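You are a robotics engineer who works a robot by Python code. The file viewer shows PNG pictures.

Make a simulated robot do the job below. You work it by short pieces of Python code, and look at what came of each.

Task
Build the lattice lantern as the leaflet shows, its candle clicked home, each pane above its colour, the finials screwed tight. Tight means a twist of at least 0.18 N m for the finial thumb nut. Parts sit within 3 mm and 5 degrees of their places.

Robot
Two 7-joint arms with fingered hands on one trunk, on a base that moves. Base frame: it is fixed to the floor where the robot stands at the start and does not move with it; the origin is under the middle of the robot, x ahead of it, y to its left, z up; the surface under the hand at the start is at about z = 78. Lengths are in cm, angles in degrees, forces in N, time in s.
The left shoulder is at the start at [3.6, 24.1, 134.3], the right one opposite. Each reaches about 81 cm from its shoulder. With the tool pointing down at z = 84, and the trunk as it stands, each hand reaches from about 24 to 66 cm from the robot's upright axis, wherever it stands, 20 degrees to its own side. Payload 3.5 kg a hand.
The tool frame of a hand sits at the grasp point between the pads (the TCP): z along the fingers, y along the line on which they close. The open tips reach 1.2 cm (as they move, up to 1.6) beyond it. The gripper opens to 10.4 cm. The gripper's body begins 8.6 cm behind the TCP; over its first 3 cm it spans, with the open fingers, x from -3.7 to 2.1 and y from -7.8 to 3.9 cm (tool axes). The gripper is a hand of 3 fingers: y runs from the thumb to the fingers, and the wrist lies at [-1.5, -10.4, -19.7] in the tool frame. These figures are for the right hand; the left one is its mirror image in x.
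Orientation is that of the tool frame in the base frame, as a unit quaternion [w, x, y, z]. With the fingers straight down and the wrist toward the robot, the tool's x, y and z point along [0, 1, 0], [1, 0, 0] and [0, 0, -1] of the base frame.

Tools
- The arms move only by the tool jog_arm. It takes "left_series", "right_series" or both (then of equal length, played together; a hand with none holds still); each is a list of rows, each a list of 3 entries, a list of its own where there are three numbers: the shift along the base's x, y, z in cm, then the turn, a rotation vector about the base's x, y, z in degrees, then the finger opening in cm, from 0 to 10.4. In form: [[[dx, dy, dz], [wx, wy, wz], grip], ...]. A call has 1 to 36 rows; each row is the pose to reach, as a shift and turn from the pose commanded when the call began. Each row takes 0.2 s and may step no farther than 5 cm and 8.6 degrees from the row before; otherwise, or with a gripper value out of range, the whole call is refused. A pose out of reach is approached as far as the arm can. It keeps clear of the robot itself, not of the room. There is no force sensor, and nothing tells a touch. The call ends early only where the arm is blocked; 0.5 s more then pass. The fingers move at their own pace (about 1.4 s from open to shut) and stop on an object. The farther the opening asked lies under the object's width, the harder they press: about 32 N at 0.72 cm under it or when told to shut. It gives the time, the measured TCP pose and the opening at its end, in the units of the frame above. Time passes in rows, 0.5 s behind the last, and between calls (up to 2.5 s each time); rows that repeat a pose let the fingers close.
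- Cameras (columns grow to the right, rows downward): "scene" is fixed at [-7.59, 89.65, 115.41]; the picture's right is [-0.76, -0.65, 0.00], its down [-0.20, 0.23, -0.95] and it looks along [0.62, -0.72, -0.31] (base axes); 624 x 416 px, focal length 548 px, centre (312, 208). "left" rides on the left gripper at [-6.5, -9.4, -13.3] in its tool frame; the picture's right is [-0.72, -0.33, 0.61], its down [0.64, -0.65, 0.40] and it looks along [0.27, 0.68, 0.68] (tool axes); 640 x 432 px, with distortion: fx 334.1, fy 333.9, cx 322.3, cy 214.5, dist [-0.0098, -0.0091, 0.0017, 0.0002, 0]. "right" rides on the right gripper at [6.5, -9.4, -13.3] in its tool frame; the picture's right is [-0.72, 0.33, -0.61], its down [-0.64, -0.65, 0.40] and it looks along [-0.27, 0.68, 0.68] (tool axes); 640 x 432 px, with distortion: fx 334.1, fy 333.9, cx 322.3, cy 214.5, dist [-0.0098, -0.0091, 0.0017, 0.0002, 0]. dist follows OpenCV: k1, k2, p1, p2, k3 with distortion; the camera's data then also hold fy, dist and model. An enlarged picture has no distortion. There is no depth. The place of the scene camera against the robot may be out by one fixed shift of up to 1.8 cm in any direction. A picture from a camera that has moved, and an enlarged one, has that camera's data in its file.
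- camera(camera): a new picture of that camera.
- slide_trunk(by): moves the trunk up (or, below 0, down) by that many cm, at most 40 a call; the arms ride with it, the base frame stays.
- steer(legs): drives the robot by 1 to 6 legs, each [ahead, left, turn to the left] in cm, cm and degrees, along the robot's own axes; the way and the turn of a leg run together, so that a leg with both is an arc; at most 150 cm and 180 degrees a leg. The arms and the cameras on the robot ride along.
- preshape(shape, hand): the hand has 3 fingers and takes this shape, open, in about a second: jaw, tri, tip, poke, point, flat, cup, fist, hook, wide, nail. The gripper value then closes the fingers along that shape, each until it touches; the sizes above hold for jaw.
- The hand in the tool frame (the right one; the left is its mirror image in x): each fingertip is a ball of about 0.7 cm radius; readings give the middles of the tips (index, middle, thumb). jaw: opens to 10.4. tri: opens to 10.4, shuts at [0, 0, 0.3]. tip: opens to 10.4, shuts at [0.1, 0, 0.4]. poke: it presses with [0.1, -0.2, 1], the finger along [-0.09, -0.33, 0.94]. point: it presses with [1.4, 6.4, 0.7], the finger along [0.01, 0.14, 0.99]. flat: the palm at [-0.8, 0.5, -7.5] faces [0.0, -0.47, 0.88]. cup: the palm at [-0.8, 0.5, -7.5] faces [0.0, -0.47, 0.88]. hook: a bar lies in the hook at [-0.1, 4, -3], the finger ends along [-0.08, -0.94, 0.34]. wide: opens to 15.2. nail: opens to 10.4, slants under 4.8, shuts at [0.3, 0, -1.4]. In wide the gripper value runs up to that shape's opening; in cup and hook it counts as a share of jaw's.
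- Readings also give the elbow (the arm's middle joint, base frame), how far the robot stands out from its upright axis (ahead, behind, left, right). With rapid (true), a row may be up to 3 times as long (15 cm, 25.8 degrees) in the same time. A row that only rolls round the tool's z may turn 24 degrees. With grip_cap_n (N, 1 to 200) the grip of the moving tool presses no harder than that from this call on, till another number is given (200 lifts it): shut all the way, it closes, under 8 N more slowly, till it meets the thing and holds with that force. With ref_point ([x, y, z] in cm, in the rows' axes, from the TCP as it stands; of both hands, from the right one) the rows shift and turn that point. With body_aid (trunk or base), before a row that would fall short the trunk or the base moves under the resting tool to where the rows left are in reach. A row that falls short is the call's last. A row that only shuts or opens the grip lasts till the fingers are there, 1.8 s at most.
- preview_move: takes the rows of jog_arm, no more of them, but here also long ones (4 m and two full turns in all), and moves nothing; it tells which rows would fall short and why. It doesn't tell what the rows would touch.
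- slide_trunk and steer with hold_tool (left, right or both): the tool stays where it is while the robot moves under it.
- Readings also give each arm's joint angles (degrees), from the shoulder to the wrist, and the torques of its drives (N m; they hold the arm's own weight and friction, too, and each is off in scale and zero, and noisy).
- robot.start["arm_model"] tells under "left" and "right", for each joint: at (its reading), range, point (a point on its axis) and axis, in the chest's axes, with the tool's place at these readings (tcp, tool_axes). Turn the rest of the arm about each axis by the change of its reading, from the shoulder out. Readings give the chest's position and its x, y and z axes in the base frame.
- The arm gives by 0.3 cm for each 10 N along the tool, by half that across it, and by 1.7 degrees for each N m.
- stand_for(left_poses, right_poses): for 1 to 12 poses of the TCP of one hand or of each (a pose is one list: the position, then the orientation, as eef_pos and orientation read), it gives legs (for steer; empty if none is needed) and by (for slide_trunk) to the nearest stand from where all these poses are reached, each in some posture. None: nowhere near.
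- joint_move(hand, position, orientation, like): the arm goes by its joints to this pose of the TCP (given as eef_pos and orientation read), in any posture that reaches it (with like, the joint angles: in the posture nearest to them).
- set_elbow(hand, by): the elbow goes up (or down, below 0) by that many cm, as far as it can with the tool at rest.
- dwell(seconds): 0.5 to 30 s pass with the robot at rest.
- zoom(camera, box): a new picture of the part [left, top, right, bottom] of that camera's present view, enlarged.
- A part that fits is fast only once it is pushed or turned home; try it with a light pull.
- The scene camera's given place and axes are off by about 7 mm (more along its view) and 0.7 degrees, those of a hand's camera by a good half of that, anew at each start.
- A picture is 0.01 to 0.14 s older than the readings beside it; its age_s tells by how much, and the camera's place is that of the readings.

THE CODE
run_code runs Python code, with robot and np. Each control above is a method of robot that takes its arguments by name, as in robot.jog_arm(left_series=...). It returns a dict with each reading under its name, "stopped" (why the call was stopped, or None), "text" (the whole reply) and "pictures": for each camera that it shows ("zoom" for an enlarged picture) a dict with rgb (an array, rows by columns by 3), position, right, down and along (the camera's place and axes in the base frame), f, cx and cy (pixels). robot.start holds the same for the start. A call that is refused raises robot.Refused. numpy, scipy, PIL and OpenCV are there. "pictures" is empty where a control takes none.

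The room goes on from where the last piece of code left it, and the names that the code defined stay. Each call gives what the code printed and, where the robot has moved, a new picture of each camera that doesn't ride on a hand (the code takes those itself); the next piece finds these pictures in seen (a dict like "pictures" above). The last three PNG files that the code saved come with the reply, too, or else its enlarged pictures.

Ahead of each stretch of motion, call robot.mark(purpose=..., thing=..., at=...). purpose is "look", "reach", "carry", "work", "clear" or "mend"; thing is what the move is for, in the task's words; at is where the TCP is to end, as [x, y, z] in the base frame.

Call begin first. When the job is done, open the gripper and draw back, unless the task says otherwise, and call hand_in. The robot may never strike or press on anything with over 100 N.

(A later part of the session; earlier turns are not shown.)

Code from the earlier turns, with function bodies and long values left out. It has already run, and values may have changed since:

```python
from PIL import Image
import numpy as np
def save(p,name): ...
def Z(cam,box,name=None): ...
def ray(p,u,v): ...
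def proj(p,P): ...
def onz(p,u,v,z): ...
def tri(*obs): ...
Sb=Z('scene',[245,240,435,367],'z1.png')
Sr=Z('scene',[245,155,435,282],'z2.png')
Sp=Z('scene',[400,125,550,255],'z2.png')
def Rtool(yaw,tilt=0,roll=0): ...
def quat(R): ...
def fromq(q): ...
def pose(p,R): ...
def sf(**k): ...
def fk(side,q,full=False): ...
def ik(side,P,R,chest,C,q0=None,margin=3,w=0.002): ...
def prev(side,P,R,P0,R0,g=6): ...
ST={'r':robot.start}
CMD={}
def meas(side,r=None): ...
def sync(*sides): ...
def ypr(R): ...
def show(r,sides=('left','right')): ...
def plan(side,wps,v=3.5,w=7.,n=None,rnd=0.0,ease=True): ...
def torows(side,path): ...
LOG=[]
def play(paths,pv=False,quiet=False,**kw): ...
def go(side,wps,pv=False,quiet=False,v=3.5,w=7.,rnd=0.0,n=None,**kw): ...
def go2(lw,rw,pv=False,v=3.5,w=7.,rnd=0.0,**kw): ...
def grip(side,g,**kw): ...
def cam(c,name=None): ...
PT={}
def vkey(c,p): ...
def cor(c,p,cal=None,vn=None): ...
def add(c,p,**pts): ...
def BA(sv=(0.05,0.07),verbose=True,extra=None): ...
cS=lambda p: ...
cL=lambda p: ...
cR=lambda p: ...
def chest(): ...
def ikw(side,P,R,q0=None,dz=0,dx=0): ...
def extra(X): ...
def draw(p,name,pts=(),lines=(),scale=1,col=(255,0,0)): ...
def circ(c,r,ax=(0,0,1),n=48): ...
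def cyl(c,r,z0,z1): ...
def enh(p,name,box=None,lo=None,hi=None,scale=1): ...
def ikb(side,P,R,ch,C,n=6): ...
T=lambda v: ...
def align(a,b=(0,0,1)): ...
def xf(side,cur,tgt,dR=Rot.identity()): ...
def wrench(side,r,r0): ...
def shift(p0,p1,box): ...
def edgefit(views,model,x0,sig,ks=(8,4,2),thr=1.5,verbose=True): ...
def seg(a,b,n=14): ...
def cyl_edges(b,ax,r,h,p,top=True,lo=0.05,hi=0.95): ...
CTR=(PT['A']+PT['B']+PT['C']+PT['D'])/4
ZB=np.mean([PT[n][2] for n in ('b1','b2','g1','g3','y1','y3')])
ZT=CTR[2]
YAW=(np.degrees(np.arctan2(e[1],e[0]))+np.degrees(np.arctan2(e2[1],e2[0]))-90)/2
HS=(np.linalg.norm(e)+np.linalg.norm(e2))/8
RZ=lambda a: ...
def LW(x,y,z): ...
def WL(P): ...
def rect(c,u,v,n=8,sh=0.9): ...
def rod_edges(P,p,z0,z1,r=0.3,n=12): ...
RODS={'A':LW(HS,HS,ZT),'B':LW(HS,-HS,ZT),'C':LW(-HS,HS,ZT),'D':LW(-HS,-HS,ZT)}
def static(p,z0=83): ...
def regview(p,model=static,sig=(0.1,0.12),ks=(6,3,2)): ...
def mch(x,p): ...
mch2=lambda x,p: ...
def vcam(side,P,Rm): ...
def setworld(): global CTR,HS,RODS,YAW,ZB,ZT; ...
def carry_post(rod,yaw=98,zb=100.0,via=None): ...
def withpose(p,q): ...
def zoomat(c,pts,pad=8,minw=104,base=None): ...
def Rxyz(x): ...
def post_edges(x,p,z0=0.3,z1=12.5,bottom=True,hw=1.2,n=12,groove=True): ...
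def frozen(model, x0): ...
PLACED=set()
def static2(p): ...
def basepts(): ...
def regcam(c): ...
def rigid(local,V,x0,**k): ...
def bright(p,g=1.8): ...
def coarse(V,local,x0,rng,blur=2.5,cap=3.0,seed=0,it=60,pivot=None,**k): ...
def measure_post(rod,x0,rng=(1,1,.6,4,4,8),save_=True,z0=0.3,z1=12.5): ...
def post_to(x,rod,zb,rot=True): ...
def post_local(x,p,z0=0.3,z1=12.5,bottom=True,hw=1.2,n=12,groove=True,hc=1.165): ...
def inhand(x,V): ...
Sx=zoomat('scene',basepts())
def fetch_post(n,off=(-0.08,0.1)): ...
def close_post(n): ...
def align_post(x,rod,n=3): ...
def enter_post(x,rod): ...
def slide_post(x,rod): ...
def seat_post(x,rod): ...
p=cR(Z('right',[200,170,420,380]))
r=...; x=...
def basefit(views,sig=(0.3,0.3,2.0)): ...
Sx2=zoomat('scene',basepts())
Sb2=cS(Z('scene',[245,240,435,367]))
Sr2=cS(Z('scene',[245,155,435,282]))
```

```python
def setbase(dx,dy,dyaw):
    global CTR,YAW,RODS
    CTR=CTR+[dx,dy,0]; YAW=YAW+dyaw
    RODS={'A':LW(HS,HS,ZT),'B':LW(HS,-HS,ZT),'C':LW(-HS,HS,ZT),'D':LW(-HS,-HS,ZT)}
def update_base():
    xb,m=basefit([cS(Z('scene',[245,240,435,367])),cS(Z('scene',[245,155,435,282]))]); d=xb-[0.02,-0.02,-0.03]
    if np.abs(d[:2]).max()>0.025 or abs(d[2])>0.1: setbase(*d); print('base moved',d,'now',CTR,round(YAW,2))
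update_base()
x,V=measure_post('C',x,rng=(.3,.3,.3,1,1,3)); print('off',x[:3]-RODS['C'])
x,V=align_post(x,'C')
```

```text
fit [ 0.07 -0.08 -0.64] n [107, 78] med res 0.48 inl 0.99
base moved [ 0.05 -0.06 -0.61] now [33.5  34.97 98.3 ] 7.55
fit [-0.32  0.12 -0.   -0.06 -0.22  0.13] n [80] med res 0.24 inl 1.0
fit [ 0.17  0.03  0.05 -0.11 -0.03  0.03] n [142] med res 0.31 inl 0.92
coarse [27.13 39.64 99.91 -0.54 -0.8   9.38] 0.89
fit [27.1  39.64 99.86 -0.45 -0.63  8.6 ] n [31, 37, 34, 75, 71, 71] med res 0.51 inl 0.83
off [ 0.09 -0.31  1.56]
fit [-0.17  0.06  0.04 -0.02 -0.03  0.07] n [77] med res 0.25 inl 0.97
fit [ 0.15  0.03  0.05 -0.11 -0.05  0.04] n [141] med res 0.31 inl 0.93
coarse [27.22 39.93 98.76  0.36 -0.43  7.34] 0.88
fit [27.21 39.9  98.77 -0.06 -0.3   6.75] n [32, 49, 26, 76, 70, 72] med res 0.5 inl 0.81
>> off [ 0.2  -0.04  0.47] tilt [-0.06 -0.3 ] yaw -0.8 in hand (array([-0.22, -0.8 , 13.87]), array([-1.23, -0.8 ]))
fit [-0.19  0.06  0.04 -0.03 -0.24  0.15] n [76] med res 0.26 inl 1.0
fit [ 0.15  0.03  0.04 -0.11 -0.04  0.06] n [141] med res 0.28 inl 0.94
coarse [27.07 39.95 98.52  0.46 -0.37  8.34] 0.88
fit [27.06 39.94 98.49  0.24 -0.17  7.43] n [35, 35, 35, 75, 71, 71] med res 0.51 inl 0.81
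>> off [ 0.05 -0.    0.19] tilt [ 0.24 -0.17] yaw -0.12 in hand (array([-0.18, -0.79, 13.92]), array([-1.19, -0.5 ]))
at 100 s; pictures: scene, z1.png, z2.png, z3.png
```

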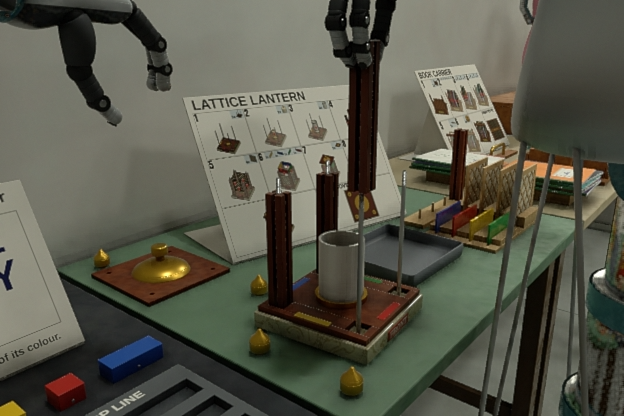

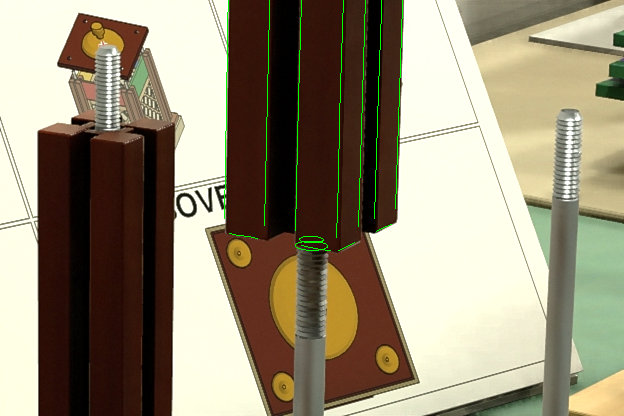

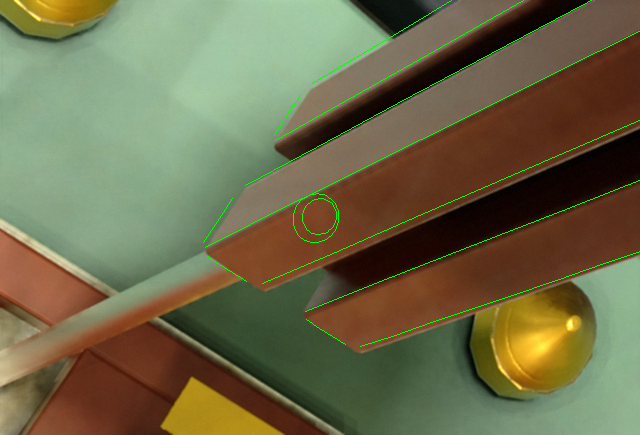

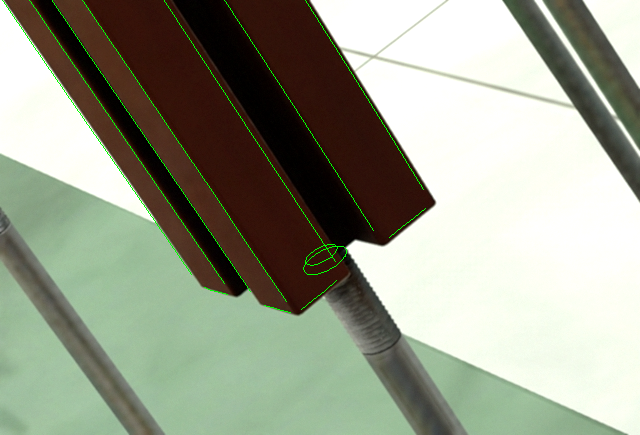

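```python
def slide_post(x,rod):
    Pn,Rn=post_to(x,rod,81.85,rot=False); P,R=CMD['right']
    top=Rxyz(x).apply([0,0,14.5]); Pn[:2]-=0.7*top[:2]
    r=go('right',[([Pn[0],Pn[1],P[2]-1.5],Rn,None,1.0),(Pn,Rn,None,1.8)],quiet=True,grip_cap_n=6); dev=np.array(r['right_eef_pos'])-CMD['right'][0]; print('dev',dev,r['stopped'],r['right_width'])
    update_base()
    bR,wR=regcam('right'); b=np.array([*RODS[rod][:2],81.85]); near=[b+[a,c,h] for a in (-2,2) for c in (-2,2) for h in (-0.6,2)]
    V=[withpose(zoomat('right',near,base=bR),wR),zoomat('scene',[b,b+[0,0,14]]),zoomat('scene',near)]
    x0=np.array([*b,0,0,YAW]); xx=coarse(V,post_local,x0,(.1,.1,.5,.4,.4,7),it=30); m=rigid(post_local,V,xx); xx=edgefit(V,m,xx,[.1,.1,.5,.5,.5,3],ks=(3,2),thr=1.0)
    so=np.array([*RODS[rod][:2],ZB])+RZ(YAW).apply(np.array([[1,1,0],[1,-1,0],[-1,-1,0],[-1,1,0],[1,1,0]])*1.25)
    draw(bright(V[0]),'z1.png',lines=m(xx,V[0])+[so],col=(0,255,0)); draw(bright(V[2]),'z2.png',lines=m(xx,V[2]),col=(0,255,0))
    print('>> foot',xx[:3]-RODS[rod],'z',xx[2],'yaw',xx[5]-YAW); return xx
x,V,ok=enter_post(x,'C')
if ok: x=slide_post(x,'C')
```

```text
F [-0.5  0.1  0.4]
fit [-0.3   0.04  0.03 -0.03 -0.27  0.07] n [74] med res 0.25 inl 0.97
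fit [ 0.16  0.05  0.04 -0.12 -0.05  0.05] n [142] med res 0.33 inl 0.92
coarse [27.11 40.   97.7   0.18 -0.37  8.23] 0.88
fit [27.1  40.   97.66  0.32 -0.32  7.44] n [33, 40, 37, 75, 73, 73] med res 0.52 inl 0.8
>> off [ 0.09  0.06 -0.64] tilt [ 0.32 -0.32] yaw -0.11
dev [ 0.12 -0.19 -0.27] None 2.05
fit [ 0.02 -0.02  0.05] n [96, 64] med res 0.27 inl 0.98
fit [-0.44 -0.01  0.04  0.08 -0.72 -0.23] n [67] med res 0.47 inl 0.94
coarse [26.97 39.86 81.79  0.34  0.35  7.  ] 0.87
fit [26.97 39.87 81.75  0.55  0.27  6.29] n [65, 76, 43] med res 0.43 inl 0.86
>> foot [ -0.04  -0.07 -16.54] z 81.7537862620673 yaw -1.2602330575158085
at 104 s; pictures: scene, z3.png, z1.png, z2.png
```

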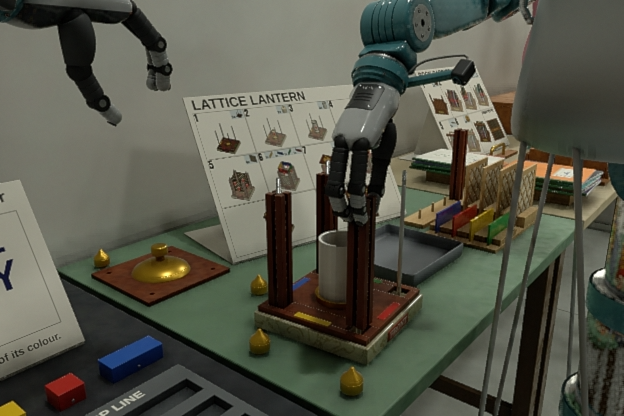

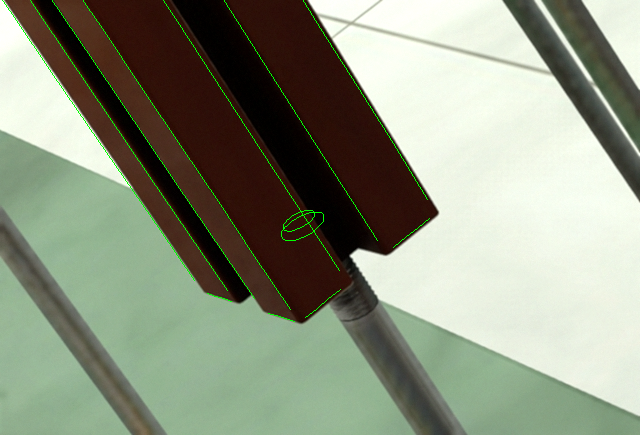

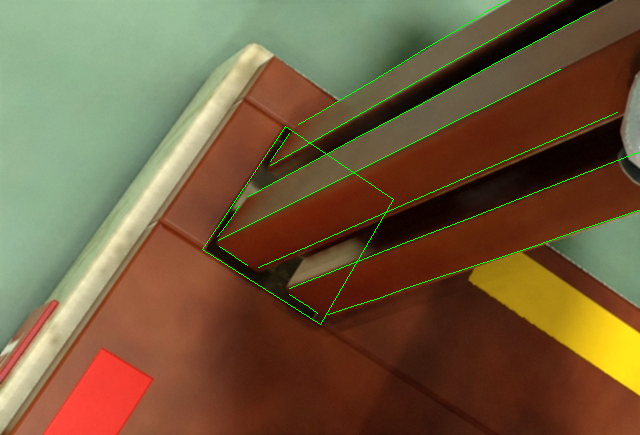

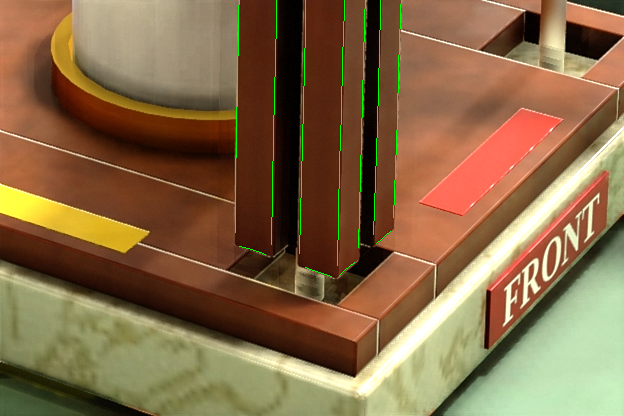

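```python
xs=x.copy(); xs[:2]+=0.5*Rxyz(x).apply([0,0,14.5])[:2]
seat_post(xs,'C')
```

```text
F [-1.   3.8 -3.6] dev [-0.02 -0.14 -0.02] sank 1.1500000000000057 of 1.4037862620672996
at 105 s; pictures: scene, z1.png, z2.png
```

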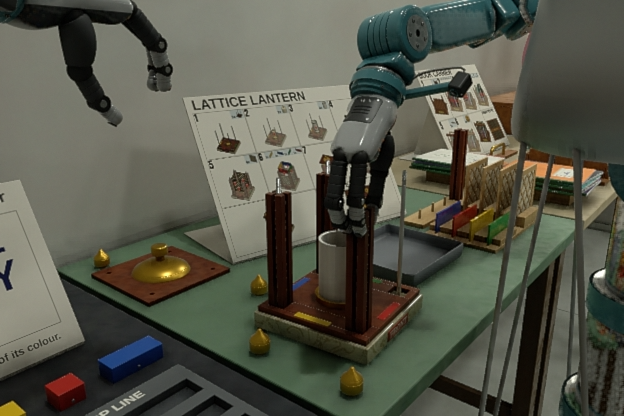

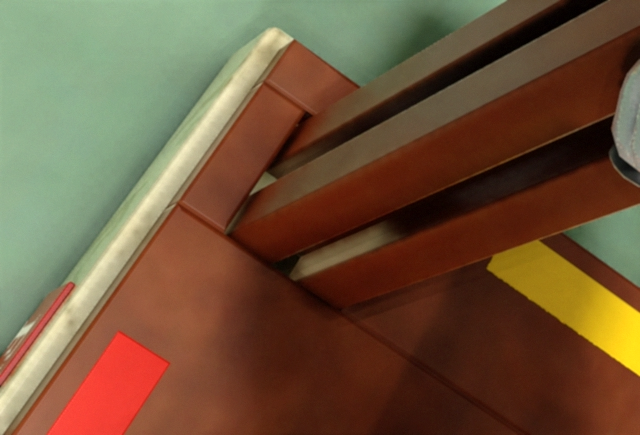

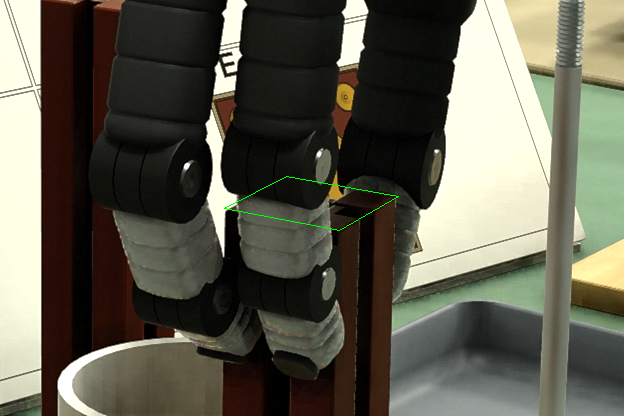

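```python
PLACED.add('C')
fetch_post('p4',off=(-0.1,0.2))
update_base()
SQ=np.array([[1,1,0],[1,-1,0],[-1,-1,0],[-1,1,0],[1,1,0]])
S_=zoomat('scene',[RODS[k]+[0,0,h] for k in 'ABCD' for h in (1,-4)]); draw(bright(S_),'z2.png',lines=[np.array([*RODS[k][:2],96.45])+RZ(YAW).apply(SQ*1.2) for k in 'ABC'],col=(0,255,0),scale=2)
```

```text
24 rows; every row is in reach
right fingertips at the last pose, as now bent (base frame): [[48.5, -22.6, 93.2], [48.6, -24.3, 93.2], [43.4, -23.4, 93.3]]
t 111.3 stopped: None
right P [ 45.89 -23.17  93.76] ypr [ 1.94 -0.08  0.24] w 3.9 | cmd [ 45.94 -23.19  93.6 ] [ 1.8 -0.   0. ] 
   q [39.9, 67.5, -71.3, 80.6, 56.9, -22.8, 26.9] elbow [12.53, -28.1, 128.78] 
   tq [11.0, 6.95, 5.07, 0.47, -0.07, 0.74, 0.11] tips [[0.58, 2.64, 0.49], [-1.07, 2.61, 0.39], [0.04, -2.72, 0.32]]
chest [0.91, 22.77, 139.25] pitch 1.5 base [-0.08, 23.02, 0.0]
post in tool [-0.47  0.13 -1.2 ]
fit [ 0.02 -0.02 -0.05] n [90, 68] med res 0.45 inl 0.96
at 111 s; pictures: scene, z1.png, z2.png
```

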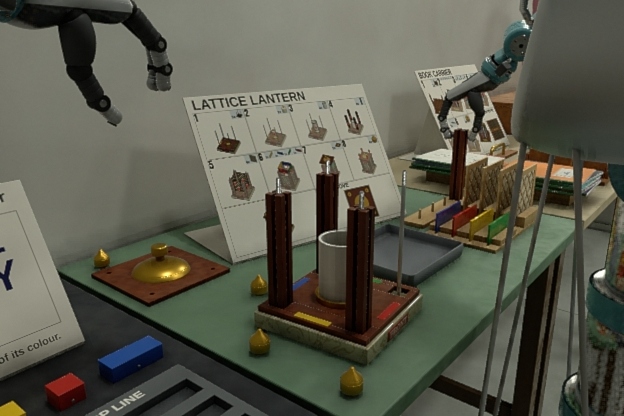

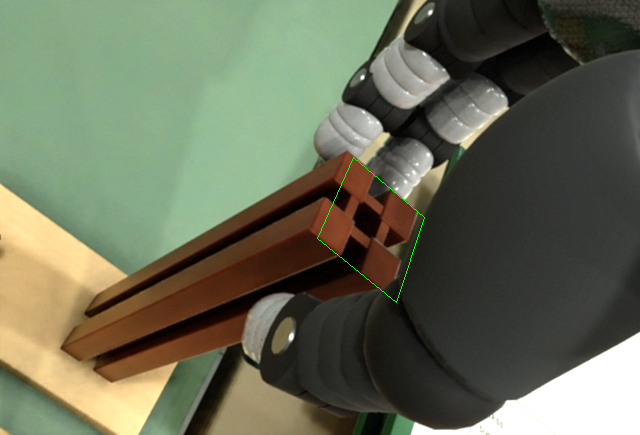

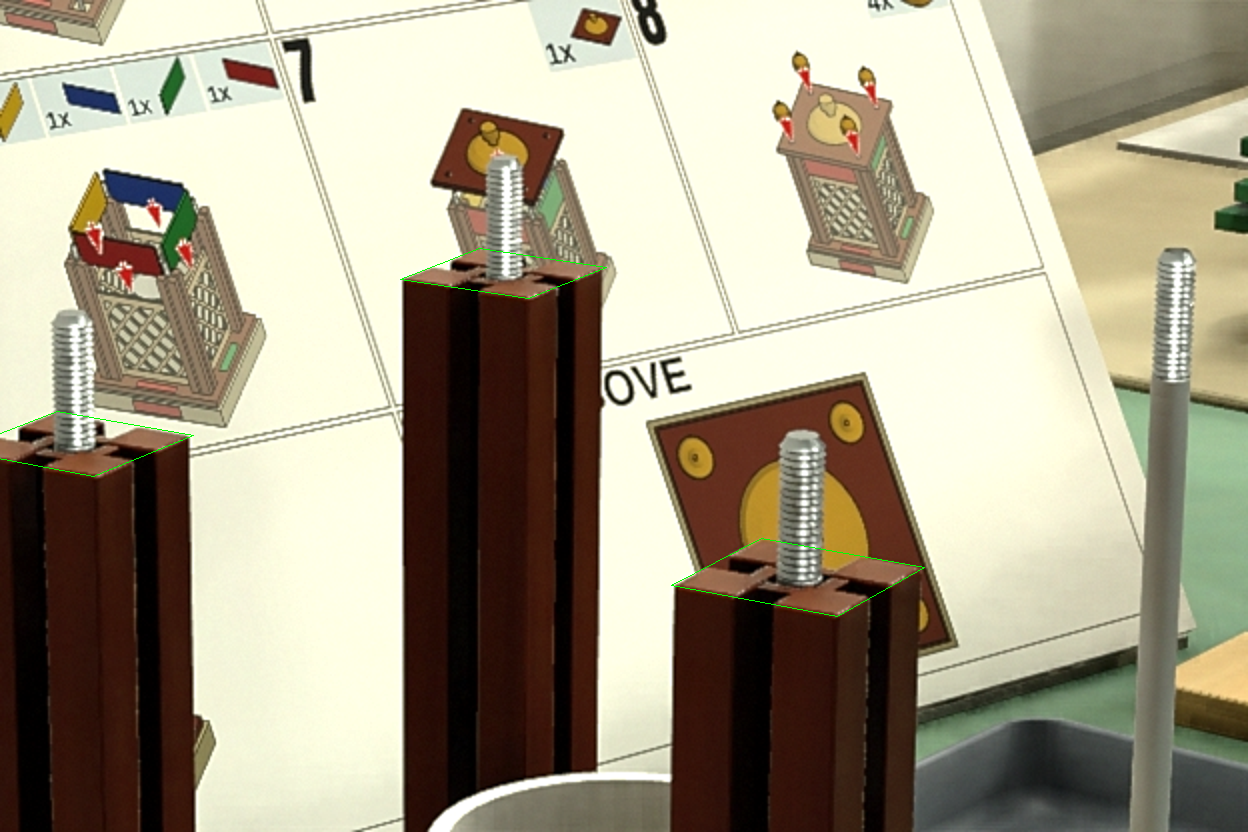

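```python
p=cR(Z('right',[200,170,420,380])); PT['p4']=onz(p,368,219,PT['p4'][2]); print(PT['p4'])
def close_post(n):
    P,R=meas('right'); d=PT[n]-(P+R.apply([-0.25,0,0])); d[2]=0
    Pc,Rc=CMD['right']
    r=play({'right':[(Pc+d,Rc,3.2),(Pc+d,Rc,1.4),(Pc+d,Rc,1.4)]},grip_cap_n=14)
    if abs(r['right_width']-2.05)>0.3: r=grip('right',1.4)
    return r
r=close_post('p4')
if 1.7<r['right_width']<2.4:
    r=carry_post('D',zb=99.4,via=[([42,-5,112],Rtool(35),None,4.2)])
    P,R=meas('right')
    x,V=measure_post('D',[*(P+R.apply([-0.25,0,14.55])),0,0,YAW],rng=(1,1,.6,4,4,12)); print('off',x[:3]-RODS['D'],'in hand',inhand(x,V))
```

```text
[ 46.1  -23.4   94.96]
t 113.0 stopped: None
right P [ 46.18 -23.22  93.63] ypr [1.94 0.   0.16] w 1.96 | cmd [ 46.14 -23.17  93.6 ] [ 1.8 -0.   0. ] 
   q [40.3, 67.1, -71.4, 79.9, 57.4, -22.9, 26.2] elbow [12.66, -27.99, 128.64] 
   tq [12.04, 7.14, 4.91, 0.58, -0.05, 0.71, 0.11] tips [[0.61, 1.53, 0.32], [-1.1, 1.6, 0.39], [0.13, -1.64, 0.23]]
chest [0.91, 22.78, 139.25] pitch 1.5 base [-0.08, 23.02, 0.0]
21 rows; every row is in reach
right fingertips at the last pose, as now bent (base frame): [[27.5, 29.8, 113.7], [29.2, 30.1, 113.6], [28.4, 26.8, 113.8]]
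t 117.8 stopped: None
right P [ 28.12  28.47 114.06] ypr [97.45 -0.23  0.01] w 1.86 | cmd [ 28.28  28.44 114.  ] [97.25 -0.    0.  ] 
   q [68.1, 20.5, -77.8, 118.5, 74.6, -66.5, -4.1] elbow [30.07, -9.18, 128.47] 
   tq [14.72, -2.12, 4.67, 1.32, 0.02, 0.87, 0.12] tips [[0.64, 1.45, 0.35], [-1.12, 1.54, 0.48], [0.16, -1.7, 0.21]]
chest [0.91, 22.78, 139.28] pitch 1.5 base [-0.08, 23.02, 0.0]
fit [-0.03  0.17  0.02 -0.09 -0.1  -0.13] n [130] med res 0.26 inl 0.93
fit [ 0.17  0.04  0.08 -0.09 -0.02  0.04] n [123] med res 0.33 inl 0.9
coarse [28.67 27.8  99.32 -1.04 -1.18  8.67] 0.89
fit [28.66 27.78 99.29 -1.14 -1.09  7.91] n [32, 54, 23, 76, 56, 72] med res 0.5 inl 0.88
off [ 0.13 -0.69  1.  ] in hand (array([-0.06, -1.14, 14.13]), array([-1.03, -1.36]))
at 118 s; pictures: scene, z1.png, z2.png, z3.png
```

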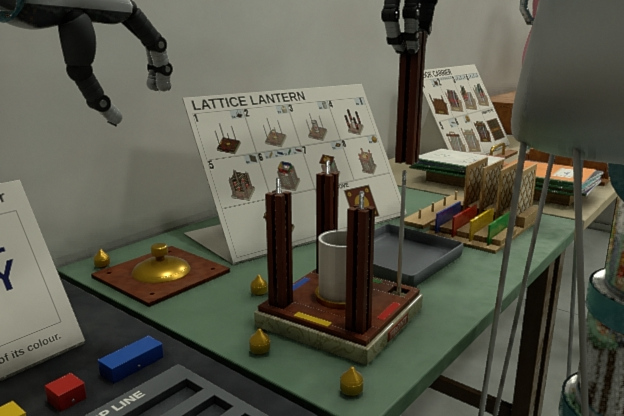

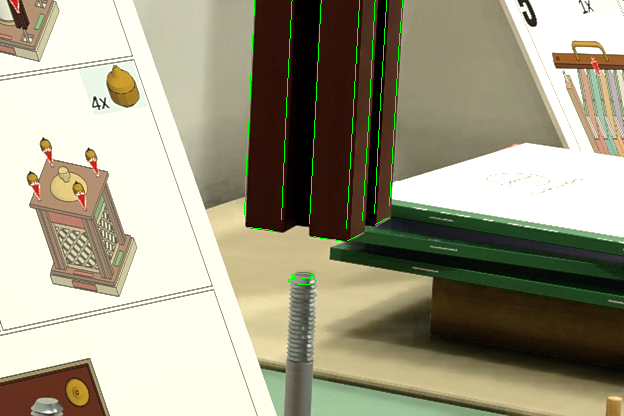

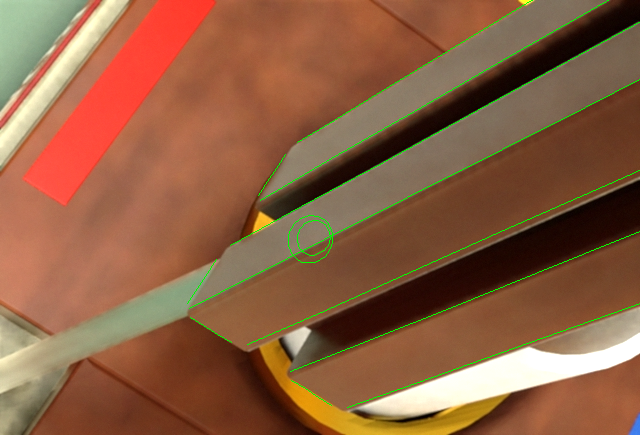

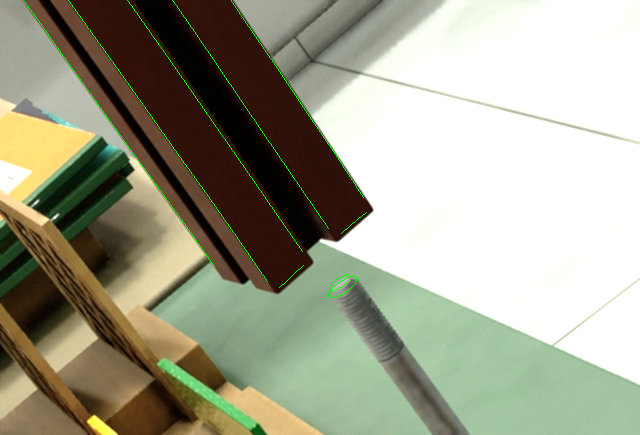

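```python
x,V=align_post(x,'D')
if np.linalg.norm((x[:3]-RODS['D'])[:2])<0.17:
    x,V,ok=enter_post(x,'D')
    if ok: x=slide_post(x,'D')
```

```text
fit [-0.11  0.1   0.23 -0.04  0.02  0.02] n [132] med res 0.26 inl 0.98
fit [ 0.16  0.04  0.09 -0.08 -0.03  0.06] n [124] med res 0.32 inl 0.88
coarse [28.6  28.52 98.65  0.44 -0.16  7.51] 0.9
fit [28.61 28.5  98.62  0.02 -0.09  7.24] n [32, 47, 29, 76, 55, 73] med res 0.54 inl 0.85
>> off [0.08 0.02 0.32] tilt [ 0.02 -0.09] yaw -0.3 in hand (array([-0.1 , -1.16, 14.16]), array([-1.12, -1.43]))
F [-0.3 -0.9  0.3]
fit [-0.08  0.16  0.02 -0.11 -0.08  0.03] n [133] med res 0.25 inl 0.95
fit [ 0.16  0.04  0.08 -0.09 -0.02  0.06] n [124] med res 0.31 inl 0.9
coarse [28.54 28.45 97.77  0.21 -0.04  7.67] 0.91
fit [28.54 28.43 97.75 -0.17 -0.03  7.23] n [34, 49, 22, 76, 56, 71] med res 0.5 inl 0.84
>> off [ 0.02 -0.05 -0.55] tilt [-0.17 -0.03] yaw -0.32
dev [ 0.18 -0.03 -0.  ] None 1.87
fit [ 0.03 -0.02 -0.02] n [85, 55] med res 0.36 inl 0.97
fit [-0.03  0.54  0.48 -1.07  0.02 -0.33] n [106] med res 0.38 inl 0.97
coarse [28.61 28.38 82.32  0.37  0.21  5.15] 0.59
fit [28.63 28.4  82.36  0.61 -0.01  4.86] n [49, 65, 27] med res 0.48 inl 0.84
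>> foot [  0.11  -0.08 -15.93] z 82.36377591664906 yaw -2.6831507252113065
at 122 s; pictures: scene, z3.png, z1.png, z2.png
```

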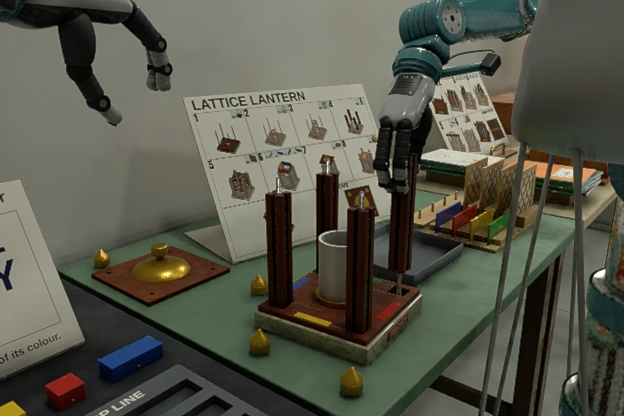

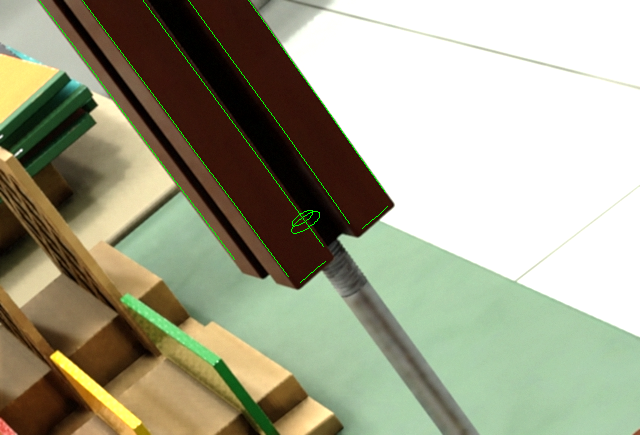

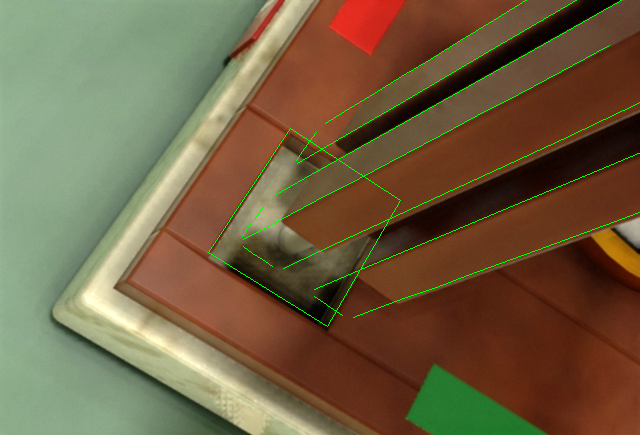

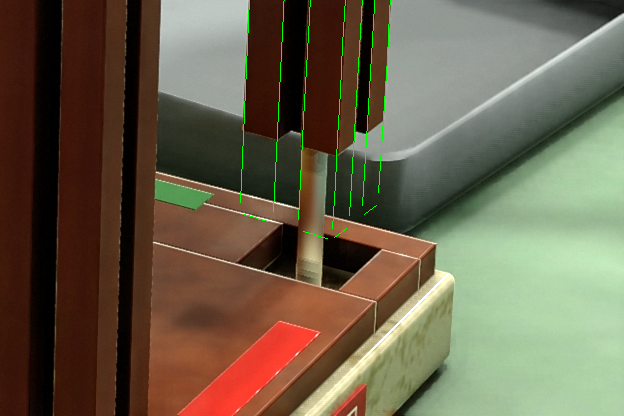

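```python
robot.mark(purpose='mend',thing='post',at=[28.3,28.5,92.4])
rod='D'; b=np.array([*RODS[rod][:2],84.4]); near=[b+[a,c,h] for a in (-2,2) for c in (-2,2) for h in (-2,2)]
bR,wR=regcam('right'); bL,wL=regcam('left')
V=[withpose(zoomat('right',near,base=bR),wR),zoomat('scene',[b,b+[0,0,16]]),zoomat('scene',near),withpose(zoomat('left',[b,b+[0,0,16]],base=bL),wL)]
xx=coarse(V,post_local,[*b,0,0,YAW],(.2,.2,.8,1,1,7),z1=10); m=rigid(post_local,V,xx,z1=10); x=edgefit(V,m,xx,[.2,.2,.5,1,1,3],ks=(3,2),thr=1.0)
print(x[:3]-RODS[rod],x[2],x[5]-YAW); show(ST['r'],('right',))
draw(bright(V[0]),'z1.png',lines=m(x,V[0]),col=(0,255,0)); draw(bright(V[1]),'z2.png',lines=m(x,V[1]),col=(0,255,0)); draw(bright(V[3]),'z3.png',lines=m(x,V[3]),col=(0,255,0))
```

```text
fit [-0.03  0.56  0.48 -1.1   0.02 -0.35] n [108] med res 0.33 inl 0.95
fit [ 0.68 -0.04  0.11 -0.02  0.03 -0.88] n [115] med res 0.62 inl 0.81
coarse [28.64 28.36 84.43  0.56  0.26  4.41] 0.89
fit [28.63 28.36 84.42  0.56  0.05  4.44] n [68, 76, 44, 32] med res 0.63 inl 0.82
[  0.11  -0.12 -13.88] 84.41910930440764 -3.1022208524642476
t 122.4 stopped: None
right P [28.53 28.81 96.57] ypr [96.98  1.21  1.07] w 1.87 | cmd [28.35 28.84 96.57] [96.88  1.26  0.94] 
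   q [50.5, 19.9, -87.8, 100.2, 63.8, -49.2, -21.0] elbow [25.27, -8.93, 120.14] 
   tq [13.44, -2.23, 4.48, 2.54, 0.1, 0.62, 0.1] tips [[0.55, 1.37, 0.39], [-1.05, 1.38, 0.43], [0.03, -1.61, 0.22]]
chest [0.9, 22.79, 139.28] pitch 1.5 base [-0.08, 23.02, 0.0]
at 122 s; pictures: z1.png, z2.png, z3.png
```

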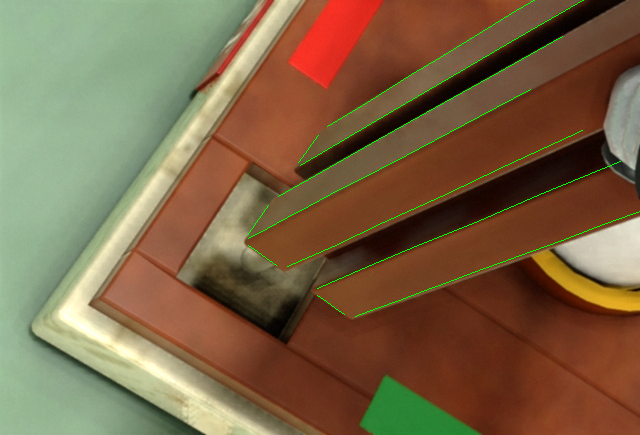

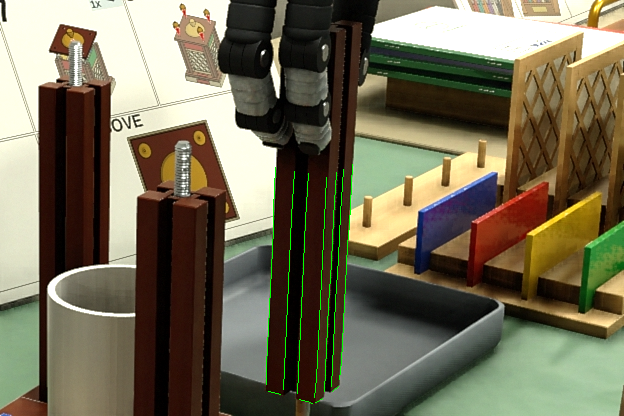

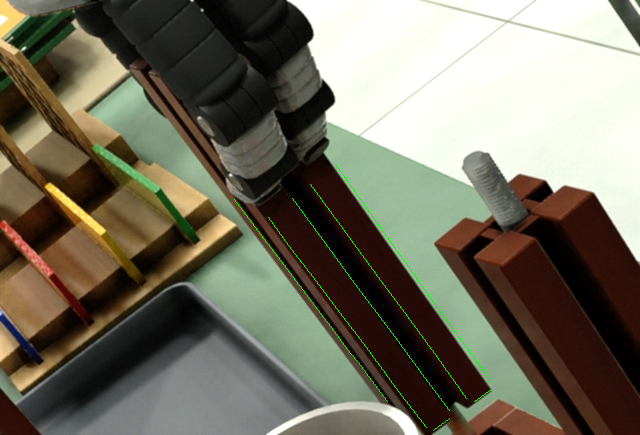

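```python
S_2=zoomat('scene',[RODS[k]+[0,0,h] for k in 'ABCD' for h in (1,-4)]); 
print(shift(S_,S_2,(15,145,60,235)),shift(S_,S_2,(228,70,280,150)),shift(S_,S_2,(375,205,425,300)))
Sb3=cS(Z('scene',[245,240,435,367]))
draw(bright(Sb3),'z1.png',lines=static2(Sb3),col=(0,255,0),scale=2)
print(wrench('right',ST['r'],[l for l in LOG if abs(l['right_eef_pos'][2]-96.3)<0.5][1]))
```

```text
(np.float32(-0.0), np.float32(0.0), 1.0) (np.float32(-0.0), np.float32(0.0), 1.0) (np.float32(-0.1), np.float32(0.0), 0.97)
(array([ -8.4, -10.6,  -1.6]), array([ 3.56, -1.51, -2.37]), array([-2.5, -4.1,  0.4]))
at 122 s; pictures: z1.png
```

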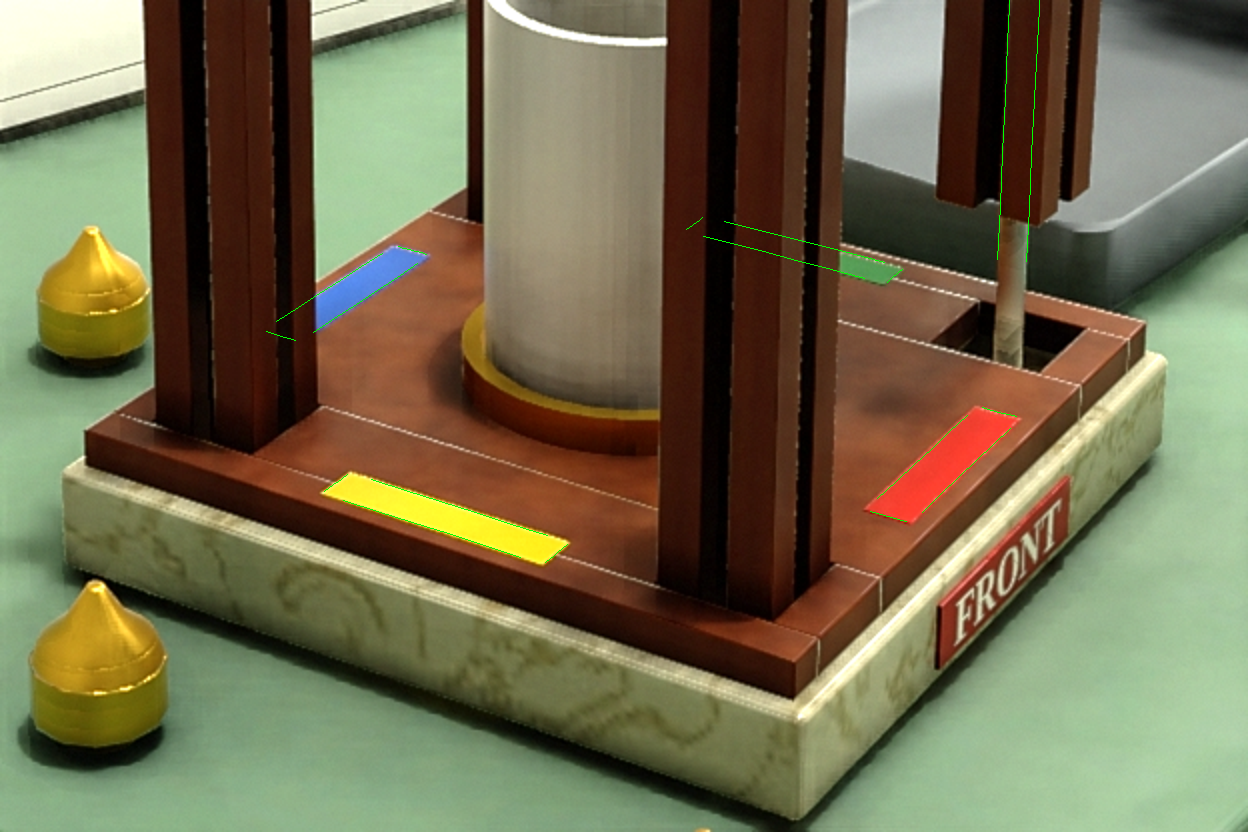

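```python
def static2(p):
    Ls=[]
    for k in range(4):
        Rk_=RZ(YAW+90*k); Ls+=rect(LW(0,0,ZB)+Rk_.apply([7.08,0,0]),Rk_.apply([0.475,0,0]),Rk_.apply([0,2.5,0]),6,0.8)
    for n_,P in RODS.items():
        if n_ in HID: continue
        Ls+=rod_edges(P,p,83,96.4) if n_ not in PLACED else rod_edges(P,p,96.7,98.0,n=6,r=0.29)
    return Ls
HID={'D'}
bR,wR=regcam('right'); bL,wL=regcam('left')
V=[withpose(zoomat('right',near,base=bR),wR),zoomat('scene',[b,b+[0,0,16]]),zoomat('scene',near),withpose(zoomat('left',[b,b+[0,0,16]],base=bL),wL)]
xx=coarse(V,post_local,[*b,0,0,YAW],(.2,.2,.8,1,1,7),z1=10); m=rigid(post_local,V,xx,z1=10); x=edgefit(V,m,xx,[.2,.2,.5,1,1,3],ks=(3,2),thr=1.0)
print(x[:3]-RODS[rod],x[2],x[5]-YAW)
draw(bright(V[0]),'z1.png',lines=m(x,V[0])+[np.array([*RODS[rod][:2],ZB])+RZ(YAW).apply(SQ*1.25)],col=(0,255,0)); draw(bright(V[3]),'z3.png',lines=m(x,V[3]),col=(0,255,0))
```

```text
fit [ 0.1   0.01  0.13 -0.02  0.05 -0.07] n [103] med res 0.27 inl 0.92
fit [ 0.17  0.06  0.16 -0.05 -0.03  0.02] n [106] med res 0.25 inl 0.87
coarse [28.6  28.46 84.48  0.37 -0.33  4.32] 0.91
fit [28.58 28.45 84.48  0.12 -0.22  4.03] n [69, 76, 43, 49] med res 0.71 inl 0.72
[  0.06  -0.03 -13.82] 84.48016313284768 -3.5133423600581812
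at 122 s; pictures: z1.png, z3.png
```

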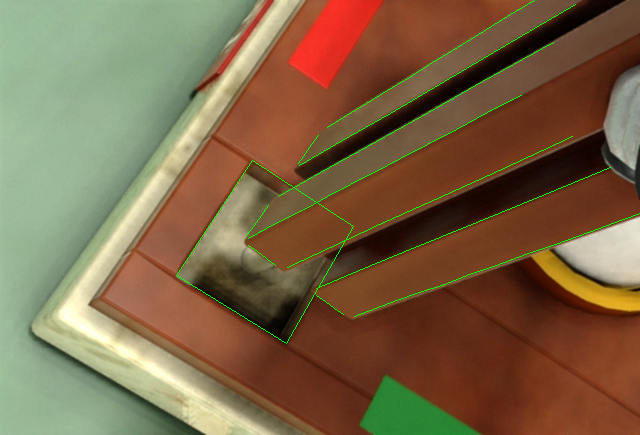

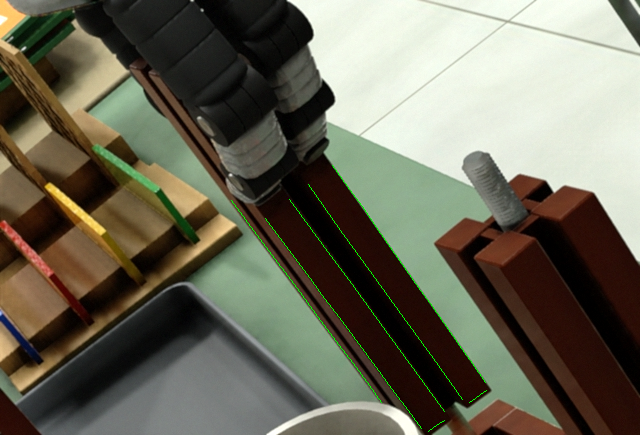

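```python
Pn,Rn=xf('right',x[:3],[RODS['D'][0]+0.01,RODS['D'][1],81.85],RZ(YAW-x[5]-0.2))
r=go('right',[(Pn,Rn,None,0.9)],grip_cap_n=11)
b=np.array([*RODS[rod][:2],81.85]); near=[b+[a,c,h] for a in (-2,2) for c in (-2,2) for h in (-1,2)]
bR,wR=regcam('right')
V=[withpose(zoomat('right',near,base=bR),wR),zoomat('scene',[b,b+[0,0,16]]),zoomat('scene',near)]
xx=coarse(V,post_local,[*b,0,0,YAW],(.15,.15,1.2,.6,.6,6),z1=9); m=rigid(post_local,V,xx,z1=9); x=edgefit(V,m,xx,[.2,.2,.5,1,1,3],ks=(3,2),thr=1.0)
print(x[:3]-RODS[rod],x[2],x[5]-YAW)
draw(bright(V[0]),'z1.png',lines=m(x,V[0])+[np.array([*RODS[rod][:2],ZB])+RZ(YAW).apply(SQ*1.25)],col=(0,255,0))
if abs(x[5]-YAW)<2 and abs(x[2]-81.85)<0.4: seat_post(x,'D')
```

```text
t 123.6 stopped: None
right P [28.38 28.67 93.93] ypr [100.09   1.45   0.79] w 1.64 | cmd [28.28 28.86 93.94] [100.19   1.26   0.94] 
   q [49.2, 18.6, -89.2, 94.9, 67.3, -46.6, -29.2] elbow [24.88, -8.01, 119.63] 
   tq [12.4, -2.14, 3.0, 2.19, 0.3, -0.11, 0.15] tips [[0.61, 1.31, 0.38], [-1.05, 1.38, 0.43], [0.01, -1.48, 0.21]]
chest [0.92, 22.81, 139.28] pitch 1.5 base [-0.08, 23.02, 0.0]
fit [ 0.08 -0.22 -0.01  0.56  0.1  -0.21] n [97] med res 0.27 inl 0.85
coarse [28.49 28.4  81.85  0.02 -0.5   8.83] 0.86
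fit [28.46 28.37 81.85 -0.82 -0.36  9.24] n [66, 75, 50] med res 0.46 inl 0.86
[ -0.07  -0.11 -16.44] 81.8540857455432 1.6939941277593977
F [ 0.3  1.9 -3.7] dev [ 0.08 -0.09  0.14] sank 1.3500000000000085 of 1.5040857455432075
at 125 s; pictures: scene, z1.png, z2.png
```

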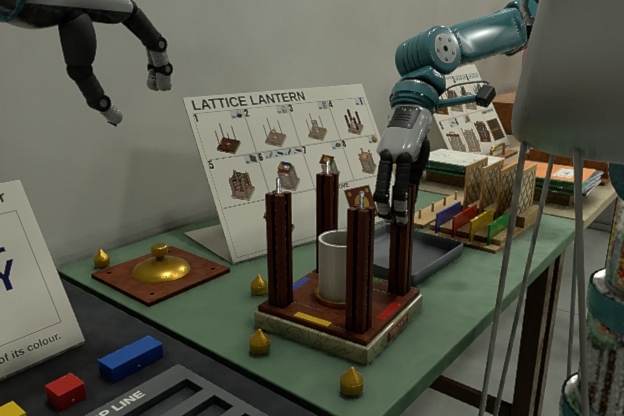

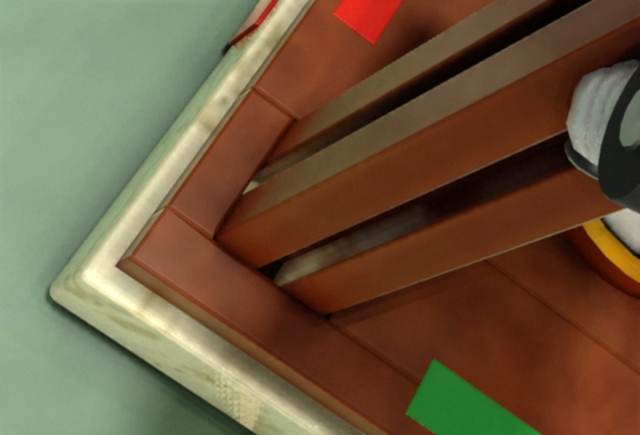

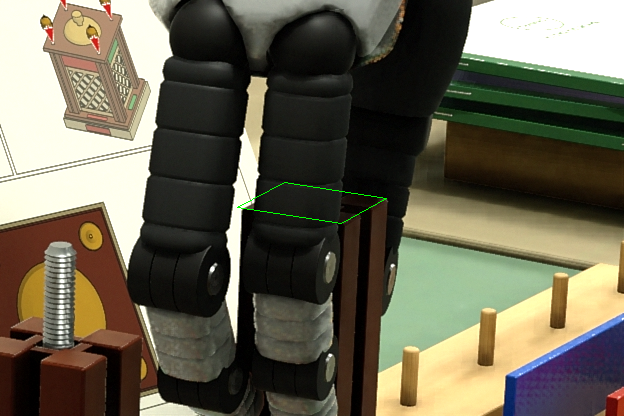

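```python
PLACED.add('D'); HID=set()
bL,wL=regcam('left')
Lk=withpose(cL(Z('left',[385,100,490,200])),wL); save(bright(Lk,1.4),'z1.png')
Sk=cS(Z('scene',[440,150,544,250])); save(bright(Sk,1.4),'z2.png')
save(bright(Sp,1.4),'z3.png')
```

```text
fit [ 0.17  0.05  0.14 -0.04 -0.01  0.04] n [106] med res 0.25 inl 0.88
at 125 s; pictures: z1.png, z2.png, z3.png
```

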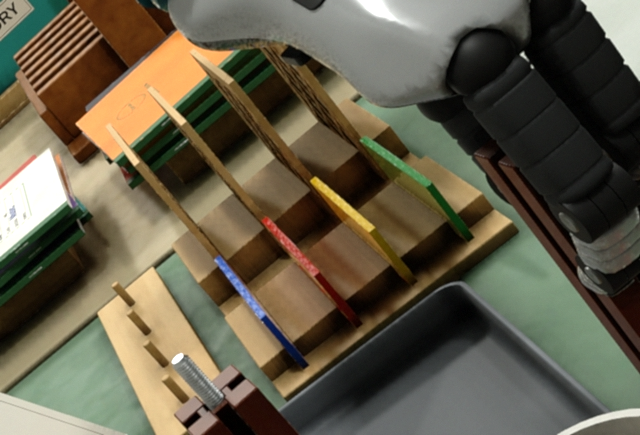

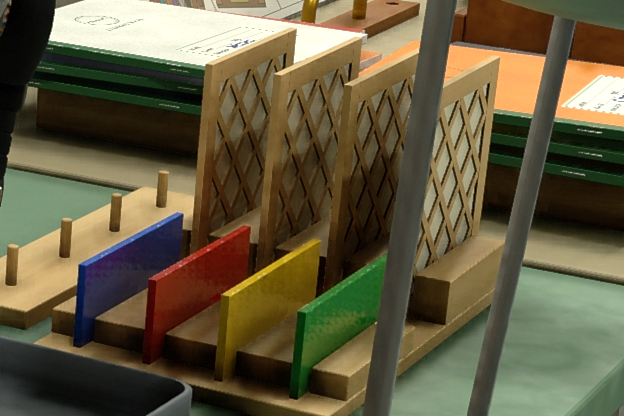

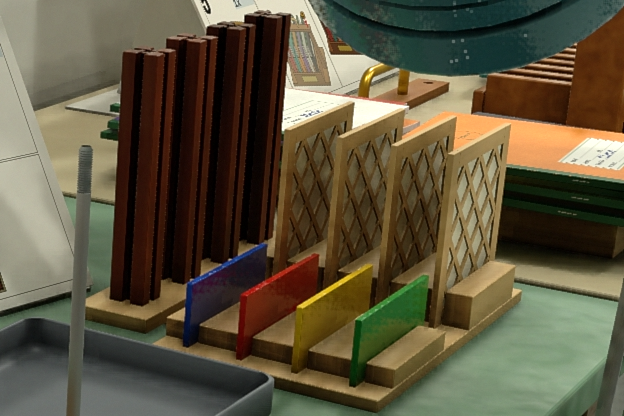

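```python
E={'l1':((210,65),(134,160),(292,29),(109,125)),'l2':((278,73),(180,123),(358,38),(149,86)),'l3':((348,85),(229,82),None,None),
   'blue':((81,265),(267,317),(180,213),(218,257)),'red':((152,280),(315,274),(247,227),(265,218)),'yellow':((225,294),(371,229),(318,240),(314,179)),'green':((301,311),(427,184),None,None)}
for k,(a,b,c,d) in E.items():
    print(k,tri((Sk,*a),(Lk,*b)),tri((Sk,*c),(Lk,*d)) if c else '')
print('blue bottom',tri((Sk,78,346),(Lk,305,366)),'green bottom',tri((Sk,294,398),(Lk,469,238)))
print('l4',onz(cS(Sp),448,155,90.1),onz(cS(Sp),507,125,90.1))
```

```text
l1 (array([ 39.12, -13.42,  89.81]), [0.12, 0.12]) (array([ 39.28, -23.02,  89.77]), [0.03, 0.03])
l2 (array([ 35.85, -13.66,  89.75]), [0.0, 0.0]) (array([ 35.91, -23.3 ,  89.81]), [0.05, 0.05])
l3 (array([ 32.41, -13.59,  89.72]), [0.0, 0.0]) 
blue (array([38.6 , -0.5 , 82.91]), [0.06, 0.06]) (array([ 38.98, -11.02,  82.82]), [0.02, 0.02])
red (array([35.46, -1.21, 82.75]), [0.0, 0.0]) (array([ 35.61, -11.18,  82.78]), [0.01, 0.01])
yellow (array([32.01, -1.14, 82.86]), [0.02, 0.02]) (array([ 32.22, -11.37,  82.72]), [0.05, 0.05])
green (array([28.66, -1.34, 82.8 ]), [0.01, 0.01]) 
blue bottom (array([38.81, -1.19, 78.84]), [0.01, 0.01]) green bottom (array([28.65, -1.5 , 78.82]), [0.02, 0.02])
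l4 [ 28.49 -11.83  90.1 ] [ 28.56 -21.6   90.1 ]
at 125 s; pictures: none, as the robot has not moved
```

```python
robot.mark(purpose='clear',thing='post',at=[28.3,28.8,101.5])
grip('right',3.8,quiet=True)
P,R=CMD['right']
robot.mark(purpose='reach',thing='lattice',at=[39.3,-18.15,89.5])
wps=[(P+[0,0,9.2],R,4.0,2.6),([31,19,104],Rtool(80),3.5,4),([42.8,-22.6,101],Rtool(0.8),1.7,4.2)]
r=go('right',wps,pv=True,rnd=0.8,w=8)
if 'every row' in r['text']:
    r=go('right',wps,rnd=0.8,w=8,quiet=True)
    r=robot.steer(legs=[[-3.5,4.5,0]]); ST['r']=r; print(r['stopped'])
    r=robot.slide_trunk(by=-4); ST['r']=r; sync(); show(r)
    update_base()
    R30=cam('right','r.png'); L30=cam('left','l.png')
    S_=zoomat('scene',[RODS[k]+[0,0,h] for k in 'ABCD' for h in (1,-4)]); draw(bright(S_),'z2.png',lines=[np.array([*RODS[k][:2],96.45])+RZ(YAW).apply(SQ*1.2) for k in 'ABCD'],col=(0,255,0))
```

```text
18 rows; every row is in reach
right fingertips at the last pose, as now bent (base frame): [[45.4, -22.0, 100.6], [45.4, -23.7, 100.6], [38.8, -22.7, 100.7]]
None
t 133.5 stopped: None
left P [ 39.42  61.58 105.17] ypr [-85.11  24.99   0.21] w 4.95 | cmd [ 39.42  61.58 105.17] [-85.11  24.99   0.21] 
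   q [29.3, 43.2, -4.2, 68.0, 103.1, -99.8, -86.5] elbow [12.71, 71.73, 117.01] 
   tq [9.96, 7.08, 3.81, 2.63, 0.85, 0.08, -0.01] tips [[-0.59, 3.19, 0.34], [1.08, 3.13, 0.4], [-0.01, -3.2, 0.32]]
right P [ 39.23 -18.15  97.1 ] ypr [ 1.13 -0.08  0.24] w 1.66 | cmd [ 39.23 -18.15  97.1 ] [ 1.13 -0.08  0.24] 
   q [20.3, 79.0, -44.9, 100.6, 53.0, -32.8, 33.0] elbow [4.3, -25.89, 128.76] 
   tq [9.64, 8.47, 5.15, 0.37, -0.18, 0.77, 0.16] tips [[0.63, 1.51, 0.36], [-1.06, 1.52, 0.44], [0.02, -1.56, 0.29]]
chest [-2.05, 27.21, 135.45] pitch 2.2 base [-3.61, 27.03, -0.1]
fit [ 0.02 -0.02 -0.07] n [79, 62] med res 0.31 inl 0.94
at 134 s; pictures: scene, r.png, l.png, z2.png
```

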